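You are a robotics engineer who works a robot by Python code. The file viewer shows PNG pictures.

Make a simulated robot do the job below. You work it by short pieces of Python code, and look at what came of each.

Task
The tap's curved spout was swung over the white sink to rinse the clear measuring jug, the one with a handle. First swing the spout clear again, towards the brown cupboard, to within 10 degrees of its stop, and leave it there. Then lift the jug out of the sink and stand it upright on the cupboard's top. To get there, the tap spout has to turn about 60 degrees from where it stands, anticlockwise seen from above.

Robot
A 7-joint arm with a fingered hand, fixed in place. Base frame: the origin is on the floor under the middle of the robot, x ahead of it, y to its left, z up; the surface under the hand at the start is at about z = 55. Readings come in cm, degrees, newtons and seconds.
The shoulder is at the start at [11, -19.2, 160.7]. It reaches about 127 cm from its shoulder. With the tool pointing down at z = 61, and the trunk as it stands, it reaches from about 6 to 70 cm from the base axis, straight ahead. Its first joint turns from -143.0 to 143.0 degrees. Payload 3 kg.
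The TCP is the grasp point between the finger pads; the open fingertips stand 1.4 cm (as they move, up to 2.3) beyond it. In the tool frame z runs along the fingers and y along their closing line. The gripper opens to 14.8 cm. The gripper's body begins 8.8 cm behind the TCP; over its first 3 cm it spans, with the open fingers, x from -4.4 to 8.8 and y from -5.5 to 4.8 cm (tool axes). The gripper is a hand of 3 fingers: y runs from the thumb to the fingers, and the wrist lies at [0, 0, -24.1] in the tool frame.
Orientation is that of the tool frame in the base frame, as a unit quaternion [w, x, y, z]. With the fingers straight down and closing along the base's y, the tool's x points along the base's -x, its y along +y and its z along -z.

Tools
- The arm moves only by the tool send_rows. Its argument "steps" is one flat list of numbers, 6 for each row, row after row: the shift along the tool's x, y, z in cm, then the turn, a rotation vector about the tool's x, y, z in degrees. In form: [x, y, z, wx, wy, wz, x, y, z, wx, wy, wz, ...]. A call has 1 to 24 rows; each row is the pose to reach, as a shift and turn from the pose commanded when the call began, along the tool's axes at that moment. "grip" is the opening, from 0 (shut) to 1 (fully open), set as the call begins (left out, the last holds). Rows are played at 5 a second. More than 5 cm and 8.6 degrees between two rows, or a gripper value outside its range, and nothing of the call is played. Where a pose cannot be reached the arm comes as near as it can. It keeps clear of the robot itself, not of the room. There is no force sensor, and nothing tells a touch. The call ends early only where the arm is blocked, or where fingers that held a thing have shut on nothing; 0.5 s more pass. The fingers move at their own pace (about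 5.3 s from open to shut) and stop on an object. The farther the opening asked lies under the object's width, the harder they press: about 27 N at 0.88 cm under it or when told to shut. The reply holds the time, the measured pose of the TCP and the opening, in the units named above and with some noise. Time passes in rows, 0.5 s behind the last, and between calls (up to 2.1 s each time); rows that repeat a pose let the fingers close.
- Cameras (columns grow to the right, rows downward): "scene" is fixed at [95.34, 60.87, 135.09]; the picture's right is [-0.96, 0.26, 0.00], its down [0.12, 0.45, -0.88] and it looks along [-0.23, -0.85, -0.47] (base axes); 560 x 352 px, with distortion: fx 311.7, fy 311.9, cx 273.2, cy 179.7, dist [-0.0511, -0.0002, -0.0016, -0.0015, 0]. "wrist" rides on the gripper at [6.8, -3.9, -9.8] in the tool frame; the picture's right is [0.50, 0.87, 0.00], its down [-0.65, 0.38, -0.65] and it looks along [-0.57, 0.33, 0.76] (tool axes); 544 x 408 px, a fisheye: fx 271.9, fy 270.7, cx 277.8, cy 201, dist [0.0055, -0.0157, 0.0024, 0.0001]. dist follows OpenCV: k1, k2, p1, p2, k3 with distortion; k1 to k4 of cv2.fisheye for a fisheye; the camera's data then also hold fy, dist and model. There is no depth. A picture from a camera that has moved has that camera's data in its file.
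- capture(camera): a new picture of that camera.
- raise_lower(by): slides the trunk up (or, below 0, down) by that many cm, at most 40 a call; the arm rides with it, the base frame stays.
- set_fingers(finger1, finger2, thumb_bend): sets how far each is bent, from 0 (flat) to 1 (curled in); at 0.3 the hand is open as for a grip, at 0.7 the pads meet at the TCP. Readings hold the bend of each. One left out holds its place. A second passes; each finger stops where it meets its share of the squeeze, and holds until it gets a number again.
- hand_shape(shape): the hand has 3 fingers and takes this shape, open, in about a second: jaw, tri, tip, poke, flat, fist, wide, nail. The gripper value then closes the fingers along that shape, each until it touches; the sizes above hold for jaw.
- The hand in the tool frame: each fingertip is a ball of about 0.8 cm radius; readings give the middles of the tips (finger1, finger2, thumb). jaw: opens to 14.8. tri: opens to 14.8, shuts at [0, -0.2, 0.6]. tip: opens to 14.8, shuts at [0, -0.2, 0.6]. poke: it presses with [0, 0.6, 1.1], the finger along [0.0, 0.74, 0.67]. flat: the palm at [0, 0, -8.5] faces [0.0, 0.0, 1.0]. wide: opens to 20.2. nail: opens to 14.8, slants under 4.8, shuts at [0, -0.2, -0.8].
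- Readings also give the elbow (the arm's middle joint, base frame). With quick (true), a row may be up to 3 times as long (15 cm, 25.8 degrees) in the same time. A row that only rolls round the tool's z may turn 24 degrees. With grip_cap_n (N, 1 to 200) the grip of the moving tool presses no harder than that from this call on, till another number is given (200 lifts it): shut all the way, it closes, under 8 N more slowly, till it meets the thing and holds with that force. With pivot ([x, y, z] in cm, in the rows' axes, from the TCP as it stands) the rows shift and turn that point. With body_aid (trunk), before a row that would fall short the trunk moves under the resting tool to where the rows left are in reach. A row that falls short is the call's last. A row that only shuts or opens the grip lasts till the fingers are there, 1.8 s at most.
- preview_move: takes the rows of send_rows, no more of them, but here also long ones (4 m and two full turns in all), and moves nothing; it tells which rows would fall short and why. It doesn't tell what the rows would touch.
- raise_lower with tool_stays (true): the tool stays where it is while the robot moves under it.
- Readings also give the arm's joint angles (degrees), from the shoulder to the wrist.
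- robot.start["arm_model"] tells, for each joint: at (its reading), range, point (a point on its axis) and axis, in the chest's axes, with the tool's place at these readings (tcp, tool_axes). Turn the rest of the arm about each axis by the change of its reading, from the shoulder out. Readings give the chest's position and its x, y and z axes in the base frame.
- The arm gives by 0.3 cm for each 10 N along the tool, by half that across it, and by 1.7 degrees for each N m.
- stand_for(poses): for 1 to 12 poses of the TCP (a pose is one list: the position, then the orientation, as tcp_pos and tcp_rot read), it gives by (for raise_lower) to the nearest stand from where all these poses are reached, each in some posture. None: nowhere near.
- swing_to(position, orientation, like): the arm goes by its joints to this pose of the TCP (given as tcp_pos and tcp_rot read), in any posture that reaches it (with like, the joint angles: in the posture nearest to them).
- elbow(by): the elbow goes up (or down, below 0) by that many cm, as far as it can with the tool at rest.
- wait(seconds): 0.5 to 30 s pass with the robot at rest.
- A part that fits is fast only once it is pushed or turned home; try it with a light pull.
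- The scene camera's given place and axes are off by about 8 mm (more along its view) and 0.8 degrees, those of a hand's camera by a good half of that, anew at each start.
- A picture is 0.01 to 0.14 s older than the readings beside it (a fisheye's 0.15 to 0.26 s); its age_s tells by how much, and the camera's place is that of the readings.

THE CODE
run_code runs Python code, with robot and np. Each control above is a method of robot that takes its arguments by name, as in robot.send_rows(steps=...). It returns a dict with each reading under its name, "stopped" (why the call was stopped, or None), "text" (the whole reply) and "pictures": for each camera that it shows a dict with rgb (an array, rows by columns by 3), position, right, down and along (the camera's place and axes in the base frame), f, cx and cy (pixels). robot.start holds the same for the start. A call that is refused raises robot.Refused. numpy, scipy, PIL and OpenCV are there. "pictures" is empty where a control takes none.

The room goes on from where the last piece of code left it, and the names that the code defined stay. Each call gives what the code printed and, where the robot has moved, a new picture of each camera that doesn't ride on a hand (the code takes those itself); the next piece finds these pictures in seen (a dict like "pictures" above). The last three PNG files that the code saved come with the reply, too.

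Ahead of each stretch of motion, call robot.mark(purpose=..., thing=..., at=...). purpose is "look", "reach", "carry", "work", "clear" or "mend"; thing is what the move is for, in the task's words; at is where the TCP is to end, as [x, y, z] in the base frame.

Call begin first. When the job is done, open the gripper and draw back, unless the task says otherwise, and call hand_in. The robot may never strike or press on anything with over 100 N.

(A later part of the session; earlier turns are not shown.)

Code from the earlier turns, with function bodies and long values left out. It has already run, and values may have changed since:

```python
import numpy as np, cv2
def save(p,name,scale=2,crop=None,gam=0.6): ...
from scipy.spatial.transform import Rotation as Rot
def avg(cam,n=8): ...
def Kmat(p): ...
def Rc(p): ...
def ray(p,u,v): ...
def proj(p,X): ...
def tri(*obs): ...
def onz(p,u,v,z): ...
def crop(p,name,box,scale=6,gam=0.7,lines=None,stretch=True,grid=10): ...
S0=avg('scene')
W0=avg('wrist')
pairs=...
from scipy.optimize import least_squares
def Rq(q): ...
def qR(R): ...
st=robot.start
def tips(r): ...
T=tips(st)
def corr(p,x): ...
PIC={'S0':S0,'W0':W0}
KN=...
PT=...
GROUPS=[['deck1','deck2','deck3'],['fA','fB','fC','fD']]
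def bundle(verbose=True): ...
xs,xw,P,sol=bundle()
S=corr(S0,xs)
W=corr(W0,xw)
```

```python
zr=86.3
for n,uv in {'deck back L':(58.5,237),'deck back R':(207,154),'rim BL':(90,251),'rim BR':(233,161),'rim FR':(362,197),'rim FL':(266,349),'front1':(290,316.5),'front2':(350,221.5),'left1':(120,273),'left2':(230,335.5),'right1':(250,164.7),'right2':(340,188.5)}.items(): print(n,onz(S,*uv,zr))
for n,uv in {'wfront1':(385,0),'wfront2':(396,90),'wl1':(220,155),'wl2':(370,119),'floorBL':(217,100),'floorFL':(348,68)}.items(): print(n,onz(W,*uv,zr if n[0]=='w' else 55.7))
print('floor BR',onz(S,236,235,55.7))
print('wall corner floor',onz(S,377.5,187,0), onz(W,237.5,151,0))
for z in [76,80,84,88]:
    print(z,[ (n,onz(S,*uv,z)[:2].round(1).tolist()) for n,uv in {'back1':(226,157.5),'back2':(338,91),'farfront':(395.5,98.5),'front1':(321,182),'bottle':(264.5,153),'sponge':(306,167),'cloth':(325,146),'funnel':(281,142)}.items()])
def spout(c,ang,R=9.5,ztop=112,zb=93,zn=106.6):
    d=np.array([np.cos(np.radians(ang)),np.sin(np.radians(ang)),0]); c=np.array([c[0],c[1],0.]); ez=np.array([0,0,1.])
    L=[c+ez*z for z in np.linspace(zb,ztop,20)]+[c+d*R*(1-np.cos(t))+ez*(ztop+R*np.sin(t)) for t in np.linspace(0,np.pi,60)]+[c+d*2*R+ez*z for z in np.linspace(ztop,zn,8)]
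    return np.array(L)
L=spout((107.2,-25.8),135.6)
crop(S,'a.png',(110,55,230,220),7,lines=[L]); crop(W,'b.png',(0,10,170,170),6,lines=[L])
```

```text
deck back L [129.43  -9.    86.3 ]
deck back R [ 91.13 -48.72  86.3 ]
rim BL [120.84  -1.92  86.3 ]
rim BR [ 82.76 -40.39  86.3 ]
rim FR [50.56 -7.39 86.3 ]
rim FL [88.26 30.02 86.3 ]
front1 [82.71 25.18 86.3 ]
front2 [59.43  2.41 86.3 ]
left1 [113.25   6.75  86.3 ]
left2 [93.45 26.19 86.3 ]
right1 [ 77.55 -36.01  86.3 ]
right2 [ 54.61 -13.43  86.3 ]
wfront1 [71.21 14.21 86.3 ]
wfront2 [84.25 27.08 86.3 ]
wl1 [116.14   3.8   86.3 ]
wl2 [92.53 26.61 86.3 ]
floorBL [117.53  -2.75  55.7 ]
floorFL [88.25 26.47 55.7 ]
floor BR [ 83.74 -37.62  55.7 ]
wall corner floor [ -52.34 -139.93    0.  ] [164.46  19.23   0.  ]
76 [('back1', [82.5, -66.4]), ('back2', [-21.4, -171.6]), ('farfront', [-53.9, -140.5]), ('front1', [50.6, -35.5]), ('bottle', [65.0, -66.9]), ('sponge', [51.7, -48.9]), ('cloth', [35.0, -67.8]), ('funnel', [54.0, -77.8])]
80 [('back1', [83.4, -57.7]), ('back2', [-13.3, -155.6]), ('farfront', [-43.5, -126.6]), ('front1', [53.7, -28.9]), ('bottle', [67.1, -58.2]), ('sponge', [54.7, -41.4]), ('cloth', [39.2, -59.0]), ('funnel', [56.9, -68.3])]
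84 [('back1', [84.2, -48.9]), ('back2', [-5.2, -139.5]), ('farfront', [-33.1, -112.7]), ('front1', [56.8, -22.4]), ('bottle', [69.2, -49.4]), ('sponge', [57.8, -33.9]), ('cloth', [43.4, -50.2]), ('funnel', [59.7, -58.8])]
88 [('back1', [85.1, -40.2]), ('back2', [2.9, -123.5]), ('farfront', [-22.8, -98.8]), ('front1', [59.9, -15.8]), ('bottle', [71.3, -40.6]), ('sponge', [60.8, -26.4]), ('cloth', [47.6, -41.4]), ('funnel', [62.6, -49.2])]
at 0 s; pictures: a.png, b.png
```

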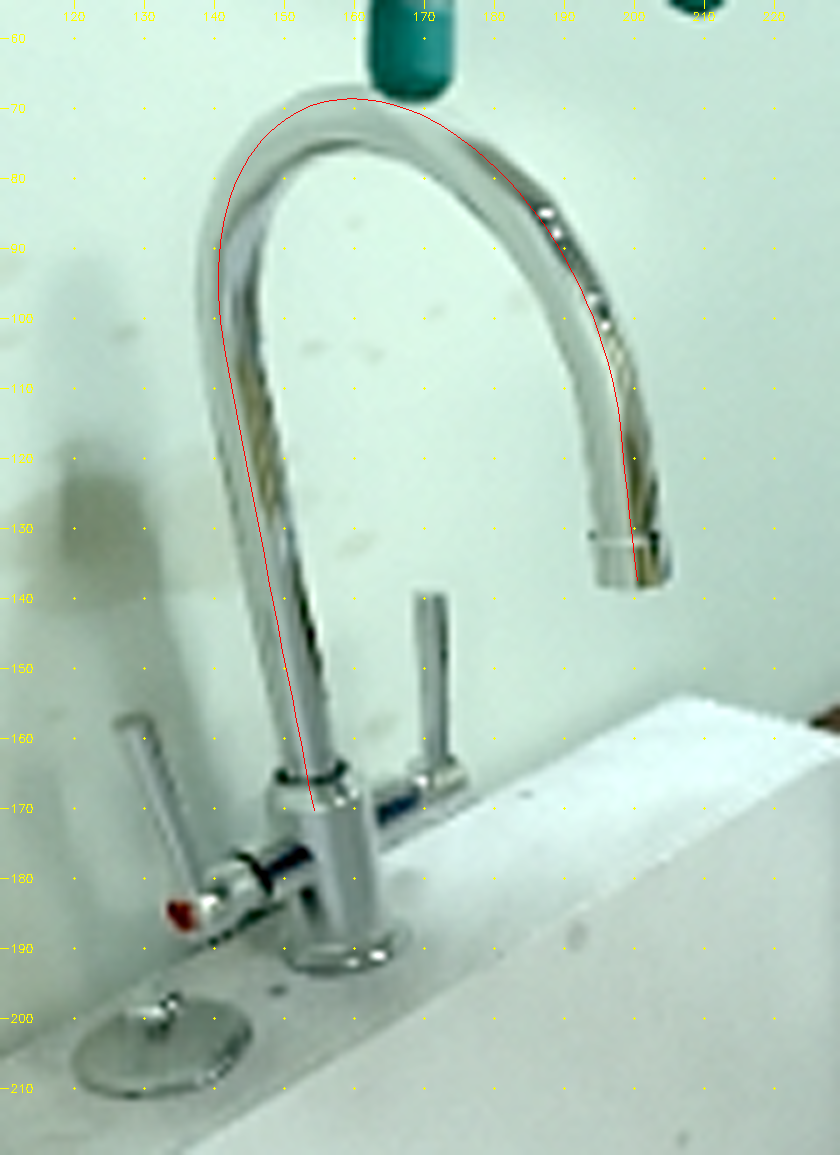

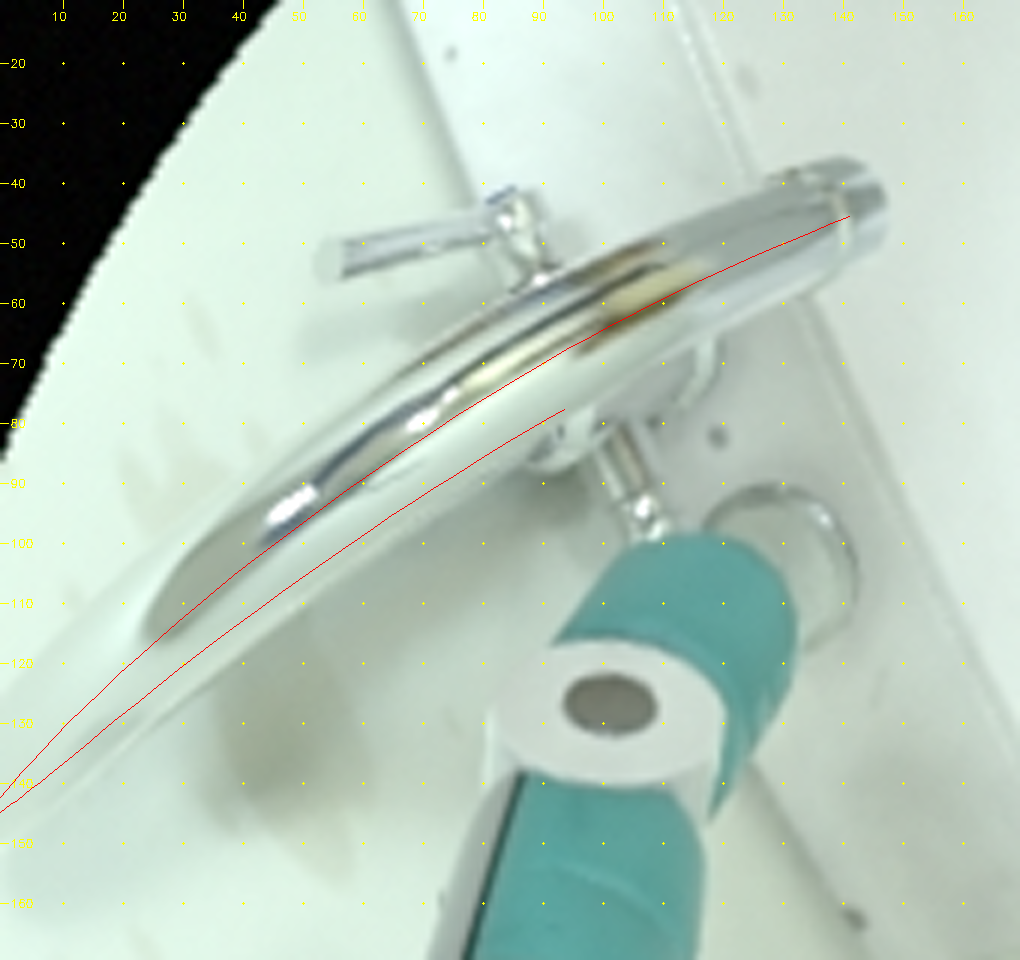

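```python
from scipy.spatial.transform import Slerp
from scipy.interpolate import CubicSpline
ez=np.array([0,0,1.])
def dirv(a): return np.array([np.cos(np.radians(a)),np.sin(np.radians(a)),0])
TC=np.array([107.05,-25.8,0]); TR=9.33; TZ=111.5; A0=135.0
def spout_pose(a,tau=40,back=0.,deep=0.3):
    d=dirv(a); t=np.radians(tau); n=np.sin(t)*d+np.cos(t)*ez
    p=TC+d*TR+ez*TZ+n*(TR-deep+back)
    z=-n; y=dirv(a-90); x=np.cross(y,z)
    return p,np.stack([x,y,z],1)
CMD=[np.array(st['tcp_pos'],float),Rq(st['tcp_rot'])]
def rows(poses,base=None):
    p0,R0=base or CMD; out=[]
    for p,R in poses: out+=list(R0.T@(p-p0))+list(np.degrees(Rot.from_matrix(R0.T@R).as_rotvec()))
    return [round(float(v),3) for v in out]
def steps(poses,base=None):
    a=[tuple(base or CMD)]+list(poses)
    return [(round(float(np.linalg.norm(q[0]-p[0])),1),round(float(np.degrees(Rot.from_matrix(p[1].T@q[1]).magnitude())),1)) for p,q in zip(a[:-1],a[1:])]
def go(poses,**kw):
    global CMD,last
    r=robot.send_rows(steps=rows(poses),**kw); last=r
    CMD=[poses[-1][0].copy(),poses[-1][1].copy()]
    print(r['text']); report(r); return r
def report(r):
    print('stopped',r['stopped'],'| err tool',(CMD[1].T@(np.array(r['tcp_pos'])-CMD[0])).round(2),np.degrees(Rot.from_matrix(CMD[1].T@Rq(r['tcp_rot'])).as_rotvec()).round(2))
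def bez(C,s):
    C=[np.array(c,float) for c in C]
    while len(C)>1: C=[a*(1-s)+b*s for a,b in zip(C[:-1],C[1:])]
    return C[0]
def ease(s): s=np.clip(s,0,1); return 0.35*s+0.65*(3*s*s-2*s**3)
def slerp(R0,R1,s): return R0@Rot.from_rotvec(Rot.from_matrix(R0.T@R1).as_rotvec()*s).as_matrix()
pg,Rg=spout_pose(A0); print(pg,Rg.round(2))
N=15
app=[(bez([CMD[0],spout_pose(A0,back=9)[0],spout_pose(A0,back=7)[0],pg],ease(i/N)),slerp(CMD[1],Rg,ease(i/11))) for i in range(1,N+1)]
print(steps(app))
L=spout(TC,A0,TR,TZ)
for i,(p,R) in enumerate(app):
    g=max(6,14.8-2.8*0.2*i); rr=g/2+.8
    tp=p+np.array([[.866*rr,.5*rr,.6],[-.866*rr,.5*rr,.6],[0,-rr,.6]])@R.T
    print(i,p.round(1),[round(float(np.linalg.norm(L-t,axis=1).min()-1.9),1) for t in tp])
print(robot.preview_move(steps=rows(app+[spout_pose(A0+a) for a in range(8,73,8)]))['text'])
crop(S,'a.png',(110,55,230,220),7,lines=[L])
print('jug base',onz(W,267.5,36.3,55.9),'rim',[onz(W,*uv,66.8) for uv in [(267,23.5),(285.5,39),(266,60),(248,38),(245.7,52),(289,21.5),(295,29.5)]])
```

```text
[ 96.34838285 -15.09838285 118.41738132] [[-0.54  0.71  0.45]
 [ 0.54  0.71 -0.45]
 [-0.64  0.   -0.77]]
[(1.3, 2.8), (1.8, 4.4), (2.1, 5.6), (2.2, 6.5), (2.1, 7.0), (1.9, 7.2), (1.7, 7.0), (1.5, 6.5), (1.4, 5.6), (1.3, 4.4), (1.2, 2.8), (1.2, 0.0), (1.1, 0.0), (0.9, 0.0), (0.6, 0.0)]
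0 [ 90.7   1.9 126.7] [22.7, 20.0, 10.8]
1 [9.090e+01 1.000e-01 1.265e+02] [20.8, 18.0, 10.0]
2 [ 91.2  -1.9 126.2] [18.6, 15.7, 9.1]
3 [ 91.5  -4.  125.8] [16.3, 13.4, 8.3]
4 [ 91.9  -6.  125.4] [13.9, 11.3, 7.7]
5 [ 92.3  -7.9 125. ] [11.6, 9.4, 7.3]
6 [ 92.7  -9.4 124.4] [9.4, 7.7, 6.8]
7 [ 93.1 -10.7 123.7] [7.4, 6.3, 6.3]
8 [ 93.6 -11.7 123. ] [5.7, 5.0, 5.6]
9 [ 94.1 -12.6 122.2] [4.1, 3.9, 4.9]
10 [ 94.6 -13.3 121.3] [2.8, 2.8, 4.2]
11 [ 95.2 -13.9 120.4] [1.8, 1.8, 3.5]
12 [ 95.6 -14.4 119.6] [1.0, 1.0, 3.0]
13 [ 96.1 -14.8 118.9] [0.5, 0.5, 2.7]
14 [ 96.3 -15.1 118.4] [0.3, 0.2, 2.5]
every row is in reach
fingertips at the last pose, as now bent (base frame): [[87.0, -31.3, 113.6], [96.7, -26.3, 122.7], [97.5, -39.8, 118.1]]
jug base [92.46  1.38 55.9 ] rim [array([88.4 , -0.62, 66.8 ]), array([89.69,  5.27, 66.8 ]), array([96.91,  3.87, 66.8 ]), array([93.9 , -2.85, 66.8 ]), array([97.44, -1.62, 66.8 ]), array([85.32,  3.67, 66.8 ]), array([86.36,  5.97, 66.8 ])]
at 0 s; pictures: scene, a.png
```

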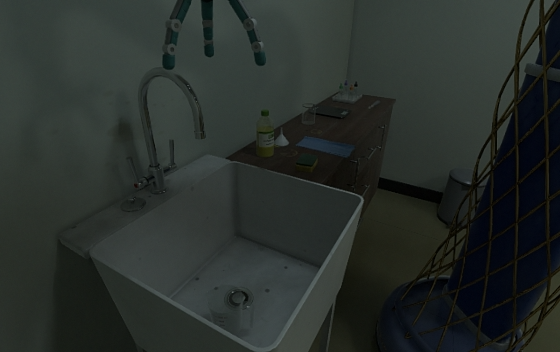

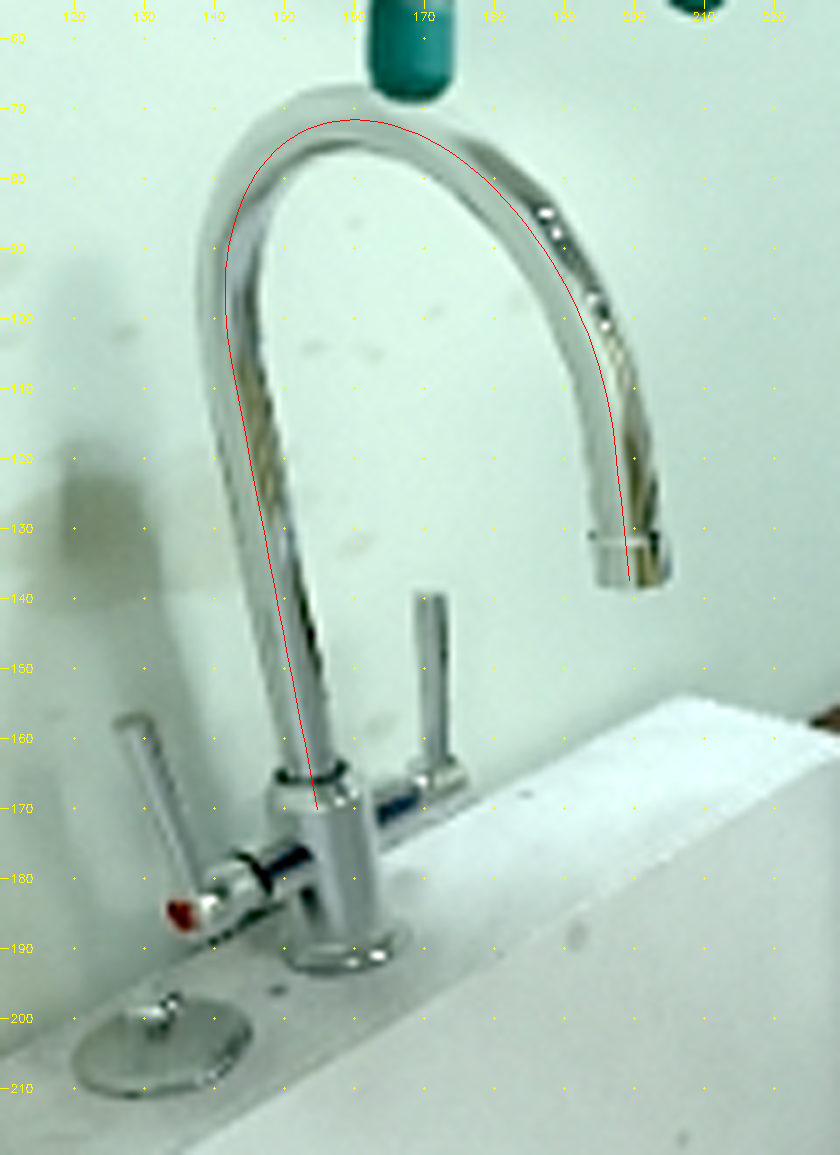

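```python
np.set_printoptions(suppress=True)
def spout_pose(a,tau=40,back=0.,deep=0.3,side=0.65):
    d=dirv(a); t=np.radians(tau); n=np.sin(t)*d+np.cos(t)*ez
    z=-n; y=dirv(a-90); x=np.cross(y,z)
    p=TC+d*TR+ez*TZ+n*(TR-deep+back)+side*y
    return p,np.stack([x,y,z],1)
pg,Rg=spout_pose(A0)
N=14
app=[(bez([CMD[0],spout_pose(A0,back=9)[0],spout_pose(A0,back=7)[0],pg],ease(i/N)),slerp(CMD[1],Rg,ease(i/10))) for i in range(1,N+1)]
print(steps(app))
robot.mark(purpose='reach',thing="tap's spout",at=pg.round(1).tolist())
r=go(app,grip=0.54)
W1=avg('wrist',4); S1=avg('scene',4); r1=r
L=spout(TC,A0,TR,TZ)
crop(corr(W1,xw),'a.png',(0,0,544,408),2.5,lines=[L],grid=40)
crop(corr(S1,xs),'b.png',(110,0,290,160),6,lines=[L]+[[t] for t in tips(r)])
```

```text
[(1.4, 3.2), (1.9, 5.0), (2.2, 6.4), (2.3, 7.3), (2.1, 7.8), (1.9, 7.8), (1.7, 7.3), (1.5, 6.4), (1.4, 5.0), (1.3, 3.2), (1.3, 0.0), (1.2, 0.0), (1.0, 0.0), (0.7, 0.0)]
clock: 4.6
tcp_pos: [96.58, -14.6, 118.57]
tcp_rot: [0.315, 0.358, 0.869, -0.131]
finger_gap: 7.96
shape: jaw
bend: [0.48, 0.49, 0.49]
fingertips: [[4.05, 2.39, 0.64], [-4.09, 2.42, 0.55], [0.0, -4.73, 0.61]]
joint angles: [20.7, 21.1, -28.7, 11.7, -61.9, -32.7, -36.6]
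elbow: [58.58, -6.38, 133.4]
joints allow a turn about the tool's z of: [210.0, -160.0]
trunk travel left (down, up): [-72.4, 16.6]
chest position: [0.3, -0.18, 151.95]
chest axes: [[1.0, 0.0, -0.0021], [0.0, 1.0, 0.001], [0.0021, -0.001, 1.0]]
stopped None | err tool [ 0.05 -0.13 -0.24] [-0.02  0.1  -0.21]
at 5 s; pictures: scene, a.png, b.png
```

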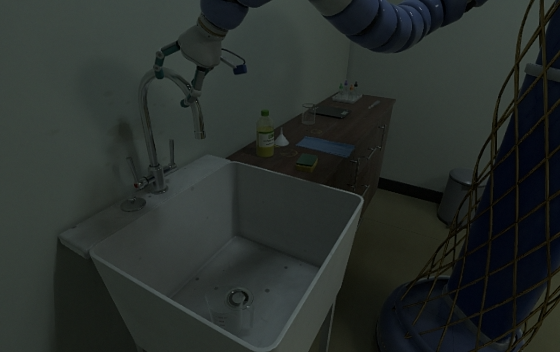

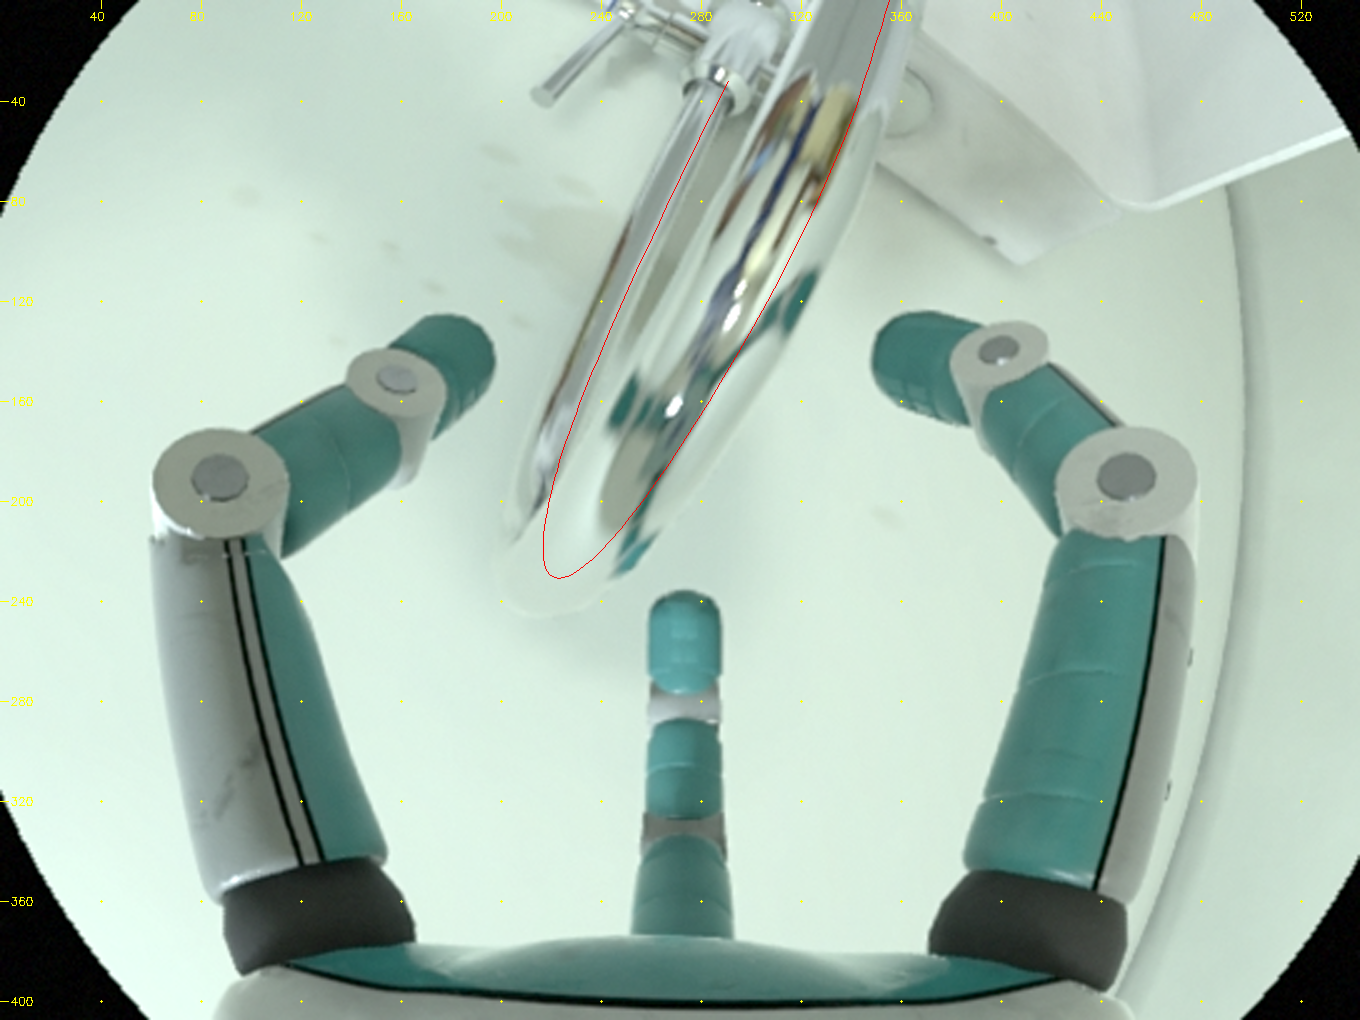

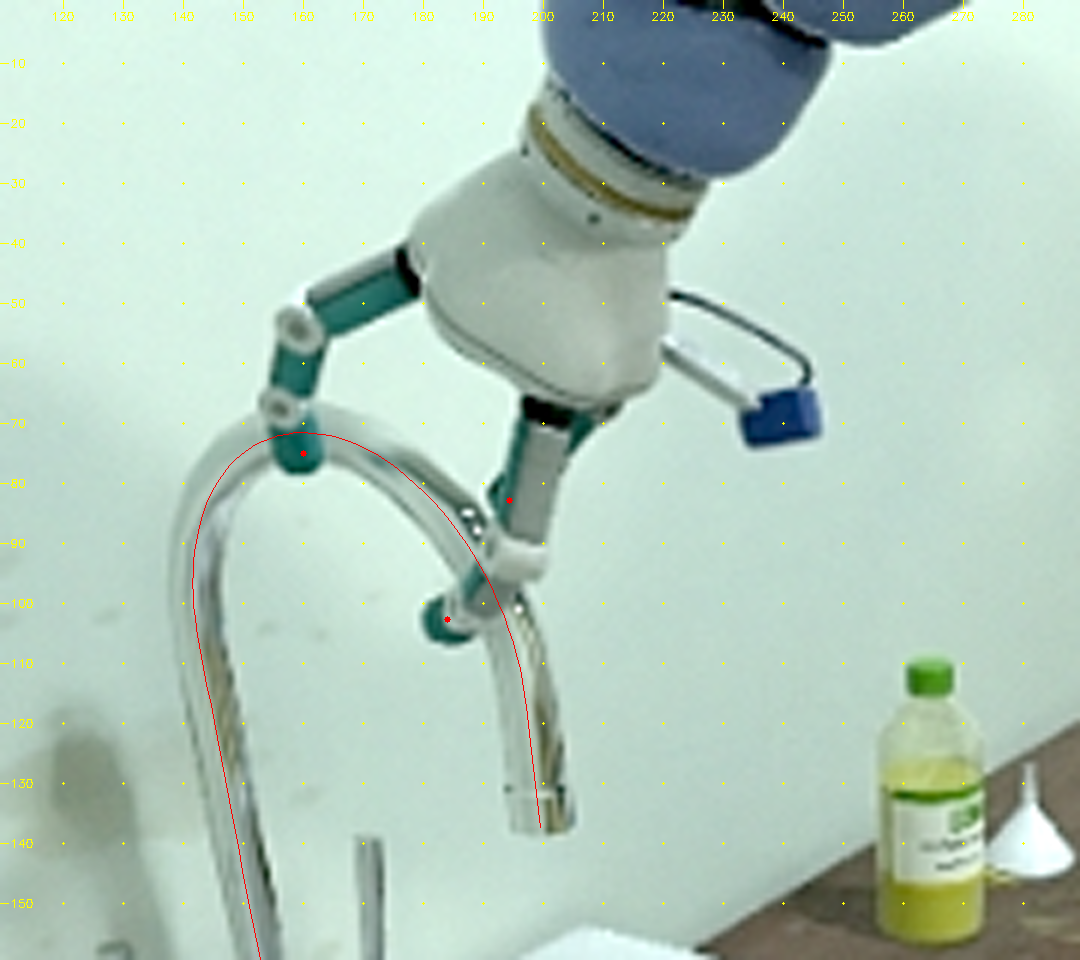

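```python
crop(W1,'a.png',(190,0,380,130),7,gam=1.3)
crop(W1,'b.png',(180,120,350,260),7,gam=2.0)
crop(W1,'c.png',(340,0,480,120),7,gam=1.3)
print(proj(corr(W1,xw),[P['deck3'],P['leverR'],P['wall2']]))
```

```text
[[396.20219032  95.84678953]
 [218.48738519  38.14394212]
 [411.83446705   6.48990115]]
at 5 s; pictures: a.png, b.png, c.png
```

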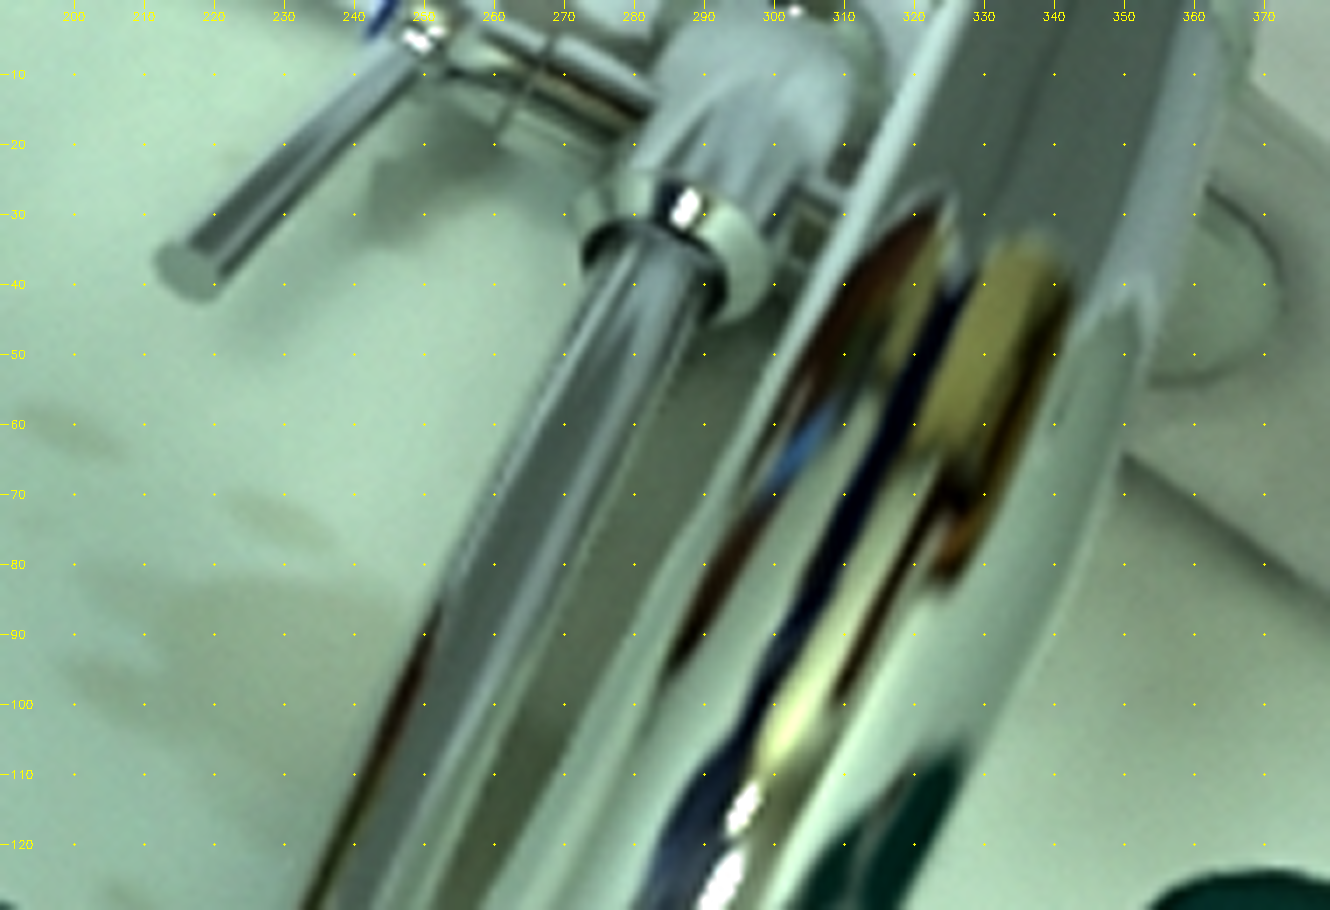

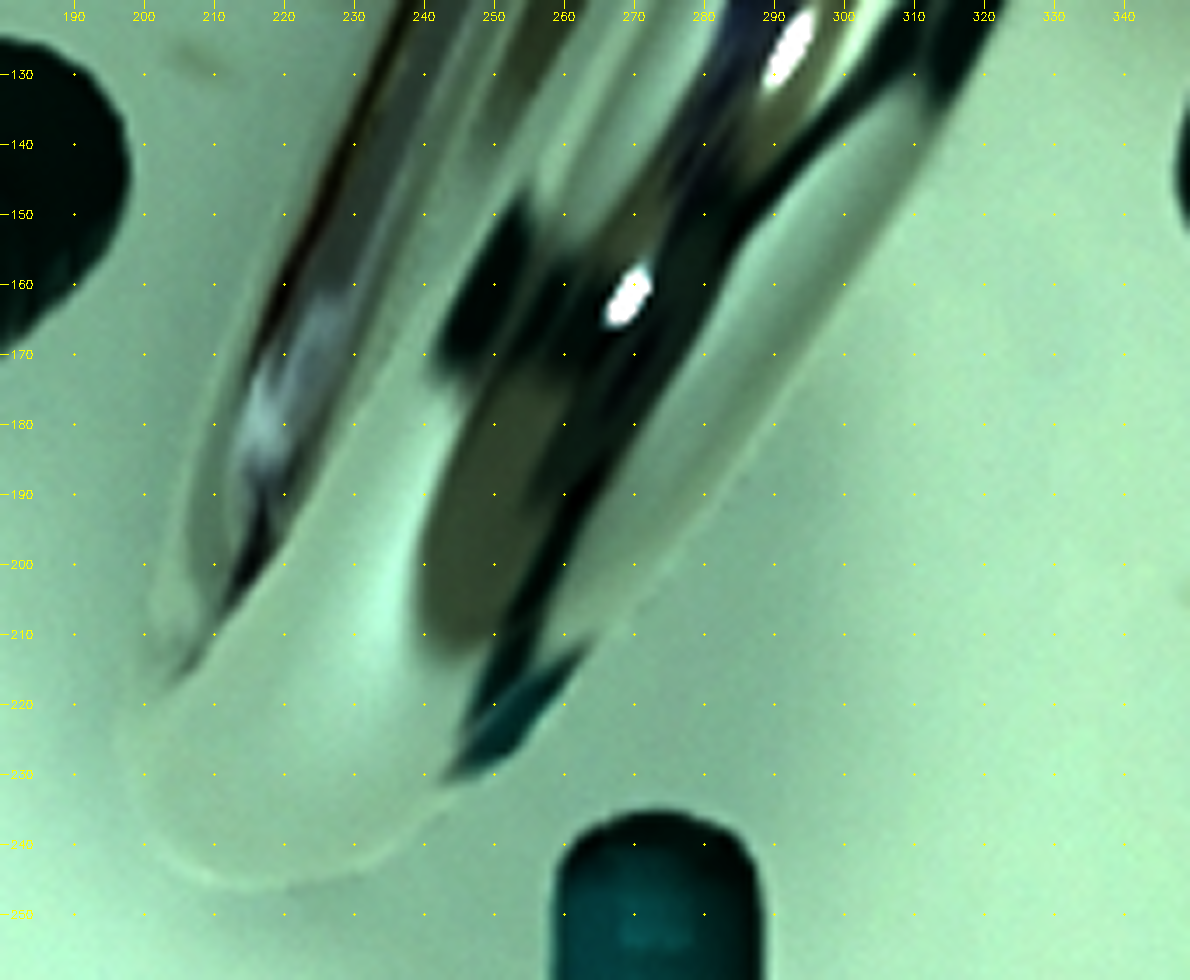

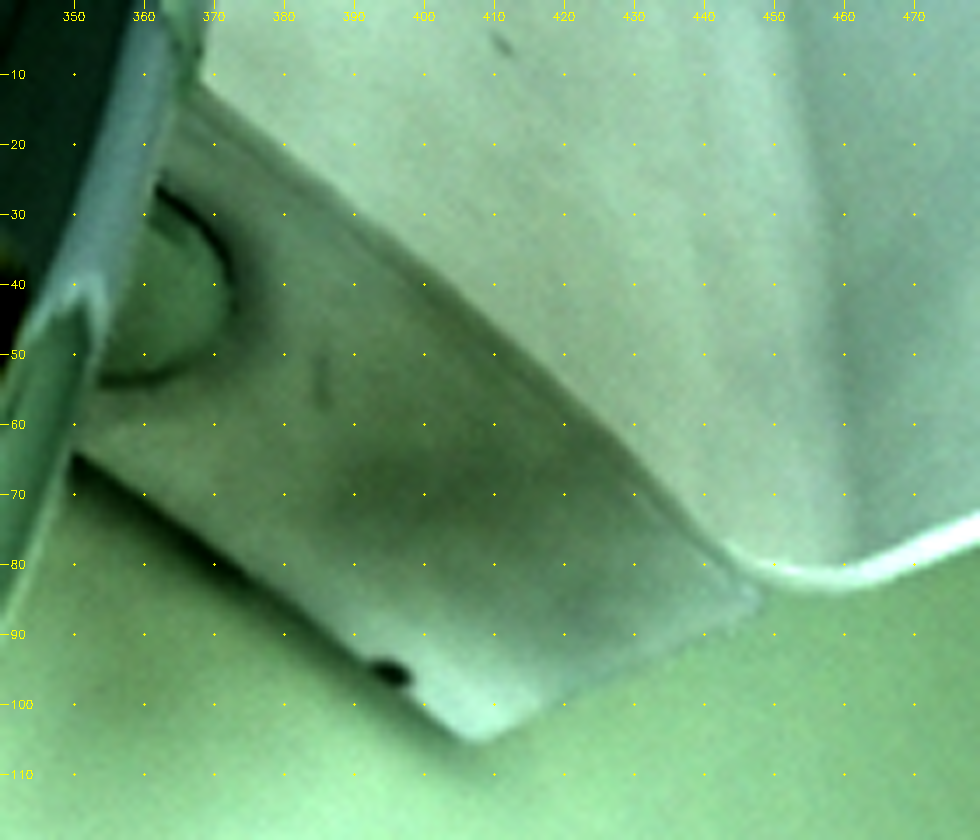

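```python
PIC['W1']=W1
PT['deck3']['W1']=(395.2,95.5); PT['leverR']['W1']=(216.5,38.3); PT['wall2']['W1']=(411,5.5)
PT['collar']={'S0':(153.8,164.8),'W1':(282.7,38.5)}
T1=tips(r1)
KN+=[('S0',T1[0],(183.8,102.7),.8),('S0',T1[1],(159.2,74.6),.8),('W1',T1[0],(364,143),2),('W1',T1[1],(273.5,248.5),1.5),('W1',T1[2],(181.5,143),2)]
xs,xw,P,sol=bundle()
S=corr(S0,xs);W=corr(W0,xw);Wb=corr(W1,xw)
E=[(Wb,uv) for uv in [(321,6),(311,28),(296,59),(273,100),(262,120),(250,141),(220,198),(362,27),(349.5,64),(329,107),(315,135),(290,177),(263,214),(215,246.5),(272,41),(252,85),(237,118),(219,158),(289,46),(280,63),(203,200)]]
E+=[(S,uv) for uv in [(149.5,162),(157,161),(142.5,130),(151,130),(137.3,96),(146.5,96),(160,66.5),(160,75.5),(188,83),(181,88),(203,123),(193.3,123)]]
E+=[(W,uv) for uv in [(108,49.5),(118,66),(132,58.5),(70,68),(30,100)]]
def tube_d(o,d,L):
    # distance ray - polyline
    v=L-o; w=v-np.outer(v@d,d); a,b=w[:-1],w[1:]; e=b-a; t=np.clip(-(a*e).sum(1)/((e*e).sum(1)+1e-12),0,1)
    return np.linalg.norm(a+e*t[:,None],axis=1).min()
def res(x): 
    L=spout(x[:2],x[2],x[3],x[4]); return [tube_d(*ray(p,*uv),L)-x[5] for p,uv in E]
so=least_squares(res,[106.7,-26.4,135,9.33,111.5,1.1],loss='soft_l1',f_scale=.1); print(so.x.round(2),so.fun.round(2))
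L=spout(so.x[:2],*so.x[2:5])
crop(Wb,'a.png',(120,0,420,280),3.5,lines=[L],grid=40)
```

```text
cost 5.769590372947417 scene [-0.54  0.52  2.54 -0.72  0.14 -0.51] wrist [ 0.31 -0.04  0.04  0.05 -0.16  0.1 ]
deck1 [109.43 -23.11  86.33] [0.27 0.3  0.36]
deck2 [ 99.15 -38.97  86.31] [0.21 0.44 0.38]
deck3 [126.78 -12.73  86.27] [0.39 0.24 0.33]
wall1 [ 97.27 -26.64  85.27] [0.21 0.35 0.43]
wall2 [112.98 -10.22  75.16] [0.32 0.21 0.42]
leverR [101.67 -31.61  99.61] [0.22 0.36 0.3 ]
drain [87.7  -7.41 55.59] [0.29 0.29 0.72]
fA [ 99.69 -18.62  55.67] [0.33 0.37 0.7 ]
fB [ 94.07 -13.09  55.65] [0.31 0.32 0.69]
fC [100.73 -14.39  55.64] [0.34 0.34 0.69]
fD [ 90.74 -20.31  55.66] [0.29 0.37 0.7 ]
collar [106.94 -26.41  94.42] [0.25 0.27 0.3 ]
[106.93 -26.18 134.96   9.36 111.5    1.05] [ 0.07  0.06  0.06  0.12  0.14  0.16 -0.6   0.13  0.05 -0.03 -0.    0.01
  0.01  0.05  0.22 -0.1  -0.18 -0.15 -0.01 -0.11 -0.05 -0.08  0.    0.1
 -0.07 -0.02  0.11 -0.06 -0.05 -0.08 -0.09  0.07  0.03 -0.15  0.12  0.08
 -0.02 -0.3 ]
at 5 s; pictures: a.png
```

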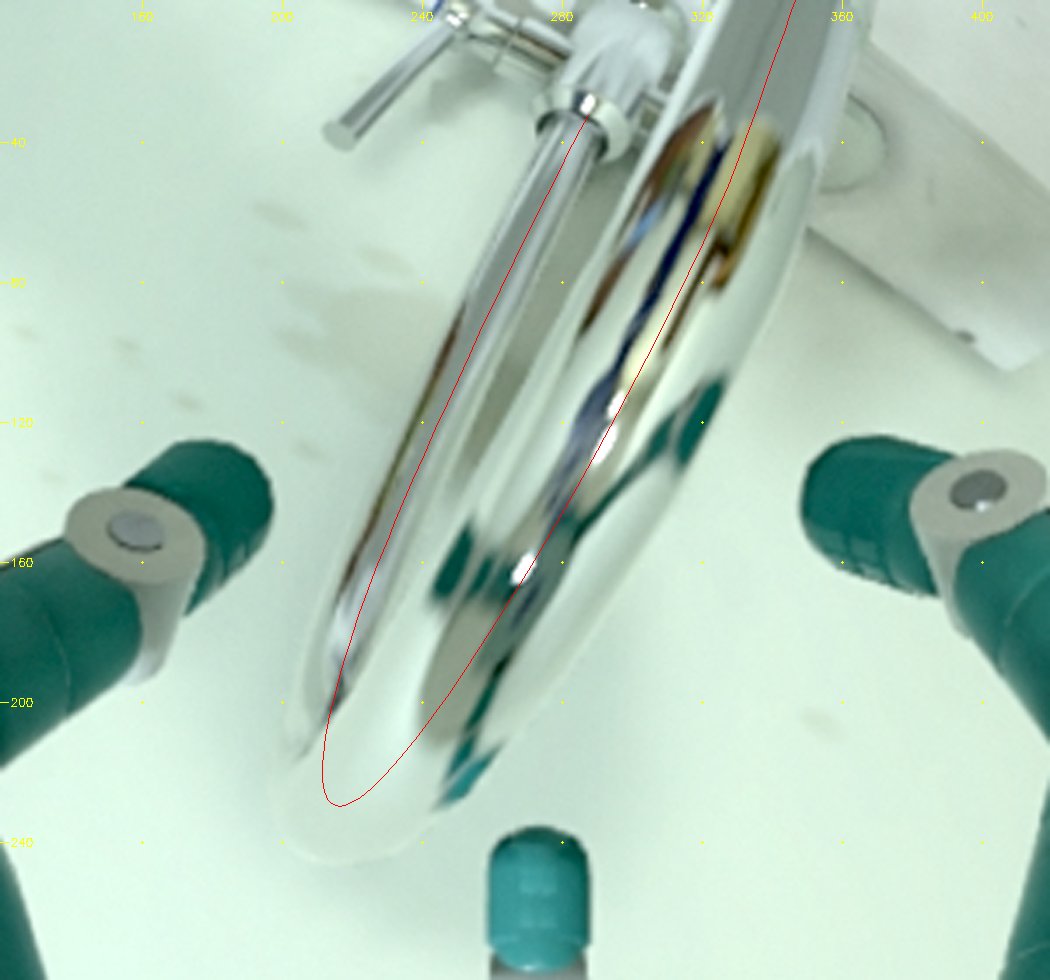

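```python
TC=np.array([106.93,-26.25,0]); TR=9.36
pg,Rg=spout_pose(A0,deep=0.2)
print((CMD[1].T@(pg-CMD[0])).round(2))
robot.mark(purpose='reach',thing="tap's spout",at=pg.round(1).tolist())
p0=CMD[0].copy()
r=go([(p0+(pg-p0)*min(1,i/4),Rg) for i in range(1,8)],grip=0,grip_cap_n=12)
W2=avg('wrist',4); S2=avg('scene',4)
L=spout(TC,A0,TR,TZ)
crop(corr(W2,xw),'a.png',(0,0,544,408),2.5,lines=[L],grid=40)
crop(corr(S2,xs),'b.png',(110,0,290,160),6,lines=[L]+[[t] for t in tips(r)])
```

```text
[-0.16 -0.4   0.  ]
clock: 6.5
tcp_pos: [96.43, -14.93, 118.77]
tcp_rot: [0.315, 0.358, 0.869, -0.131]
finger_gap: 2.91
shape: jaw
bend: [0.61, 0.61, 0.62]
fingertips: [[2.13, 1.27, 0.64], [-2.05, 1.32, 0.6], [0.03, -2.28, 0.53]]
joint angles: [21.1, 21.0, -29.0, 11.9, -62.5, -32.7, -37.3]
elbow: [58.41, -6.62, 133.21]
joints allow a turn about the tool's z of: [210.0, -150.0]
trunk travel left (down, up): [-72.4, 16.6]
chest position: [0.3, -0.19, 151.95]
chest axes: [[1.0, 0.0, -0.0021], [0.0, 1.0, 0.001], [0.0021, -0.001, 1.0]]
stopped None | err tool [-0.02 -0.07 -0.31] [-0.02  0.1  -0.21]
at 7 s; pictures: scene, a.png, b.png
```

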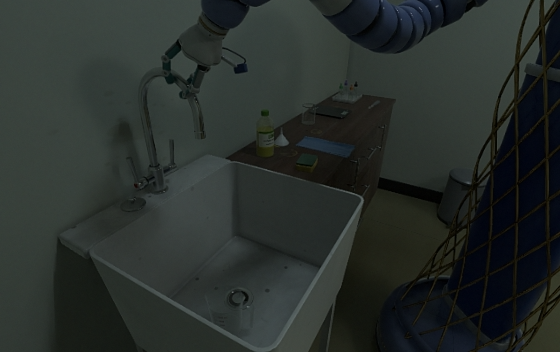

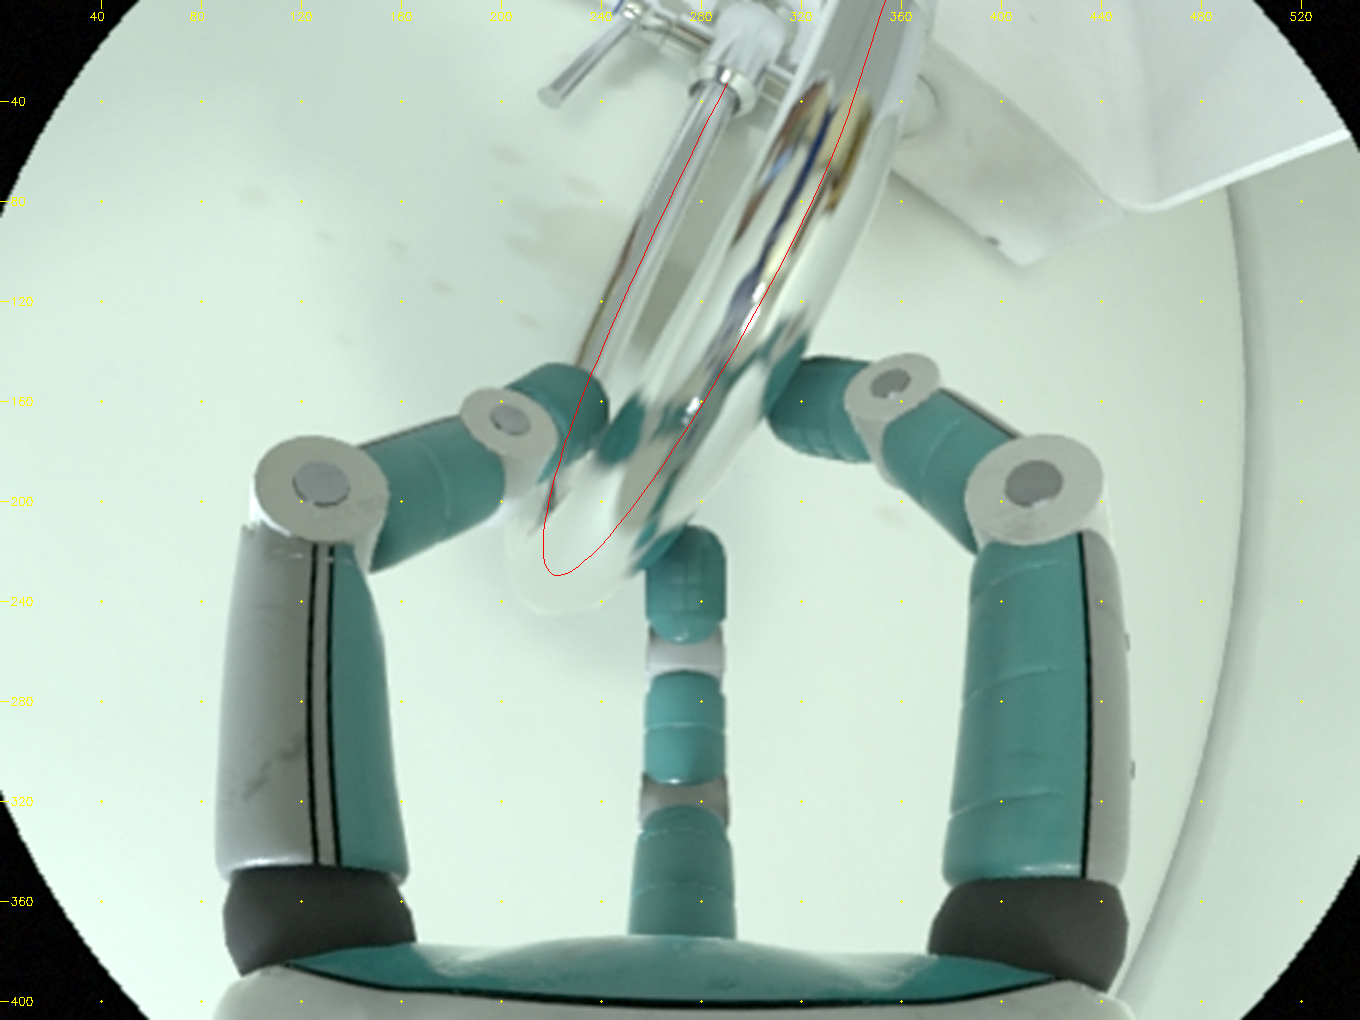

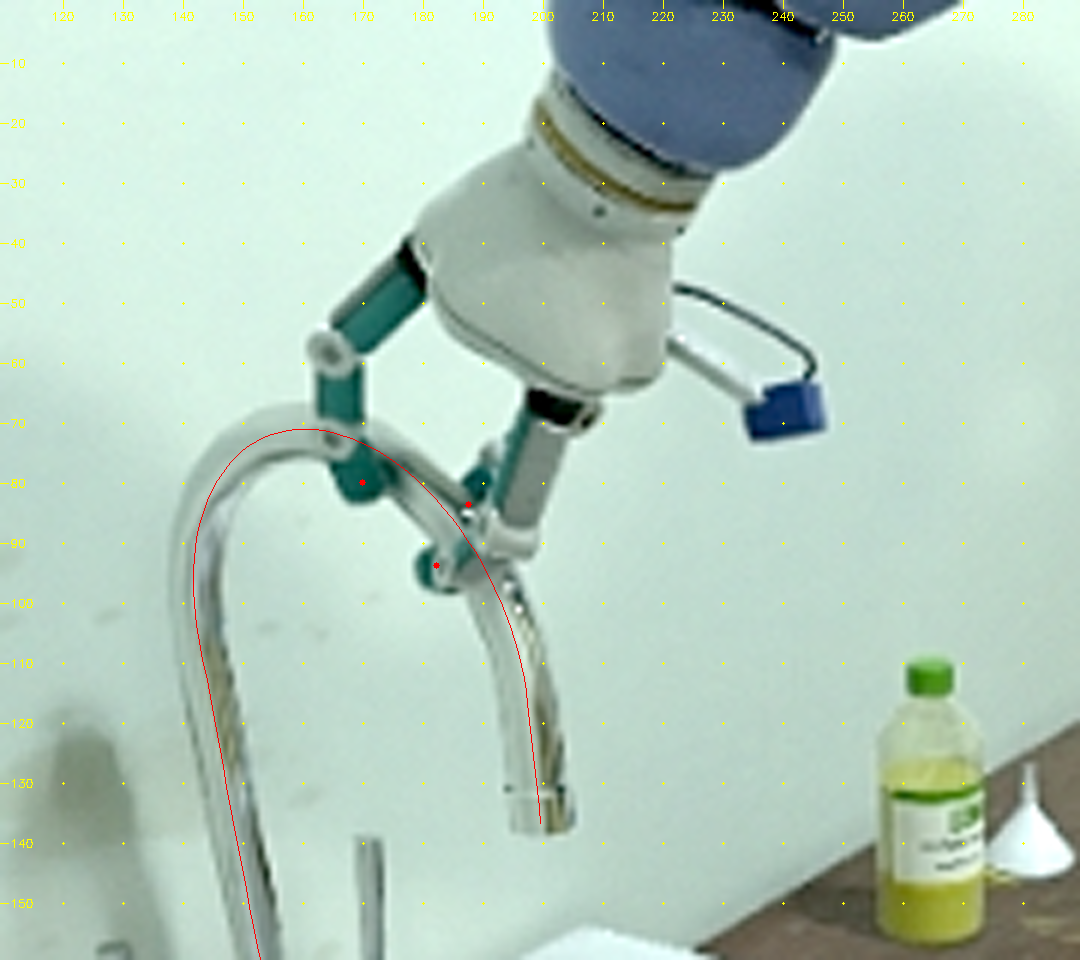

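```python
N=16
sw=[spout_pose(A0+55*ease(i/N),deep=0.2) for i in range(1,N+1)]
print(steps(sw))
robot.mark(purpose='work',thing="tap's spout",at=spout_pose(A0+60,deep=0.2)[0].round(1).tolist())
r=go(sw); r3=r
W3=avg('wrist',4); S3=avg('scene',4)
L=spout(TC,A0+55,TR,TZ)
crop(corr(W3,xw),'a.png',(0,0,544,408),2.5,lines=[L],grid=40)
crop(corr(S3,xs),'b.png',(110,0,290,160),6,lines=[L]+[[t] for t in tips(r)])
```

```text
[(0.4, 1.6), (0.6, 2.3), (0.8, 3.0), (0.9, 3.5), (1.0, 3.9), (1.1, 4.2), (1.2, 4.4), (1.2, 4.5), (1.2, 4.5), (1.2, 4.4), (1.1, 4.2), (1.0, 3.9), (0.9, 3.5), (0.8, 3.0), (0.6, 2.3), (0.4, 1.6)]
clock: 11.3
tcp_pos: [91.69, -28.26, 118.56]
tcp_rot: [0.339, -0.082, 0.937, 0.031]
finger_gap: 1.77
shape: jaw
bend: [0.7, 0.7, 0.61]
fingertips: [[0.6, 0.46, 0.49], [-0.55, 0.49, 0.62], [0.09, -2.61, 0.51]]
joint angles: [33.6, 13.7, -29.5, 24.1, -33.2, -34.7, -125.2]
elbow: [53.99, -19.51, 128.13]
joints allow a turn about the tool's z of: [290.0, -80.0]
trunk travel left (down, up): [-72.4, 16.6]
chest position: [0.35, -0.15, 151.93]
chest axes: [[1.0, 0.0001, -0.0024], [-0.0001, 1.0, 0.0016], [0.0024, -0.0016, 1.0]]
stopped None | err tool [ 0.06  0.02 -0.1 ] [-0.14  0.21  0.05]
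at 11 s; pictures: scene, a.png, b.png
```

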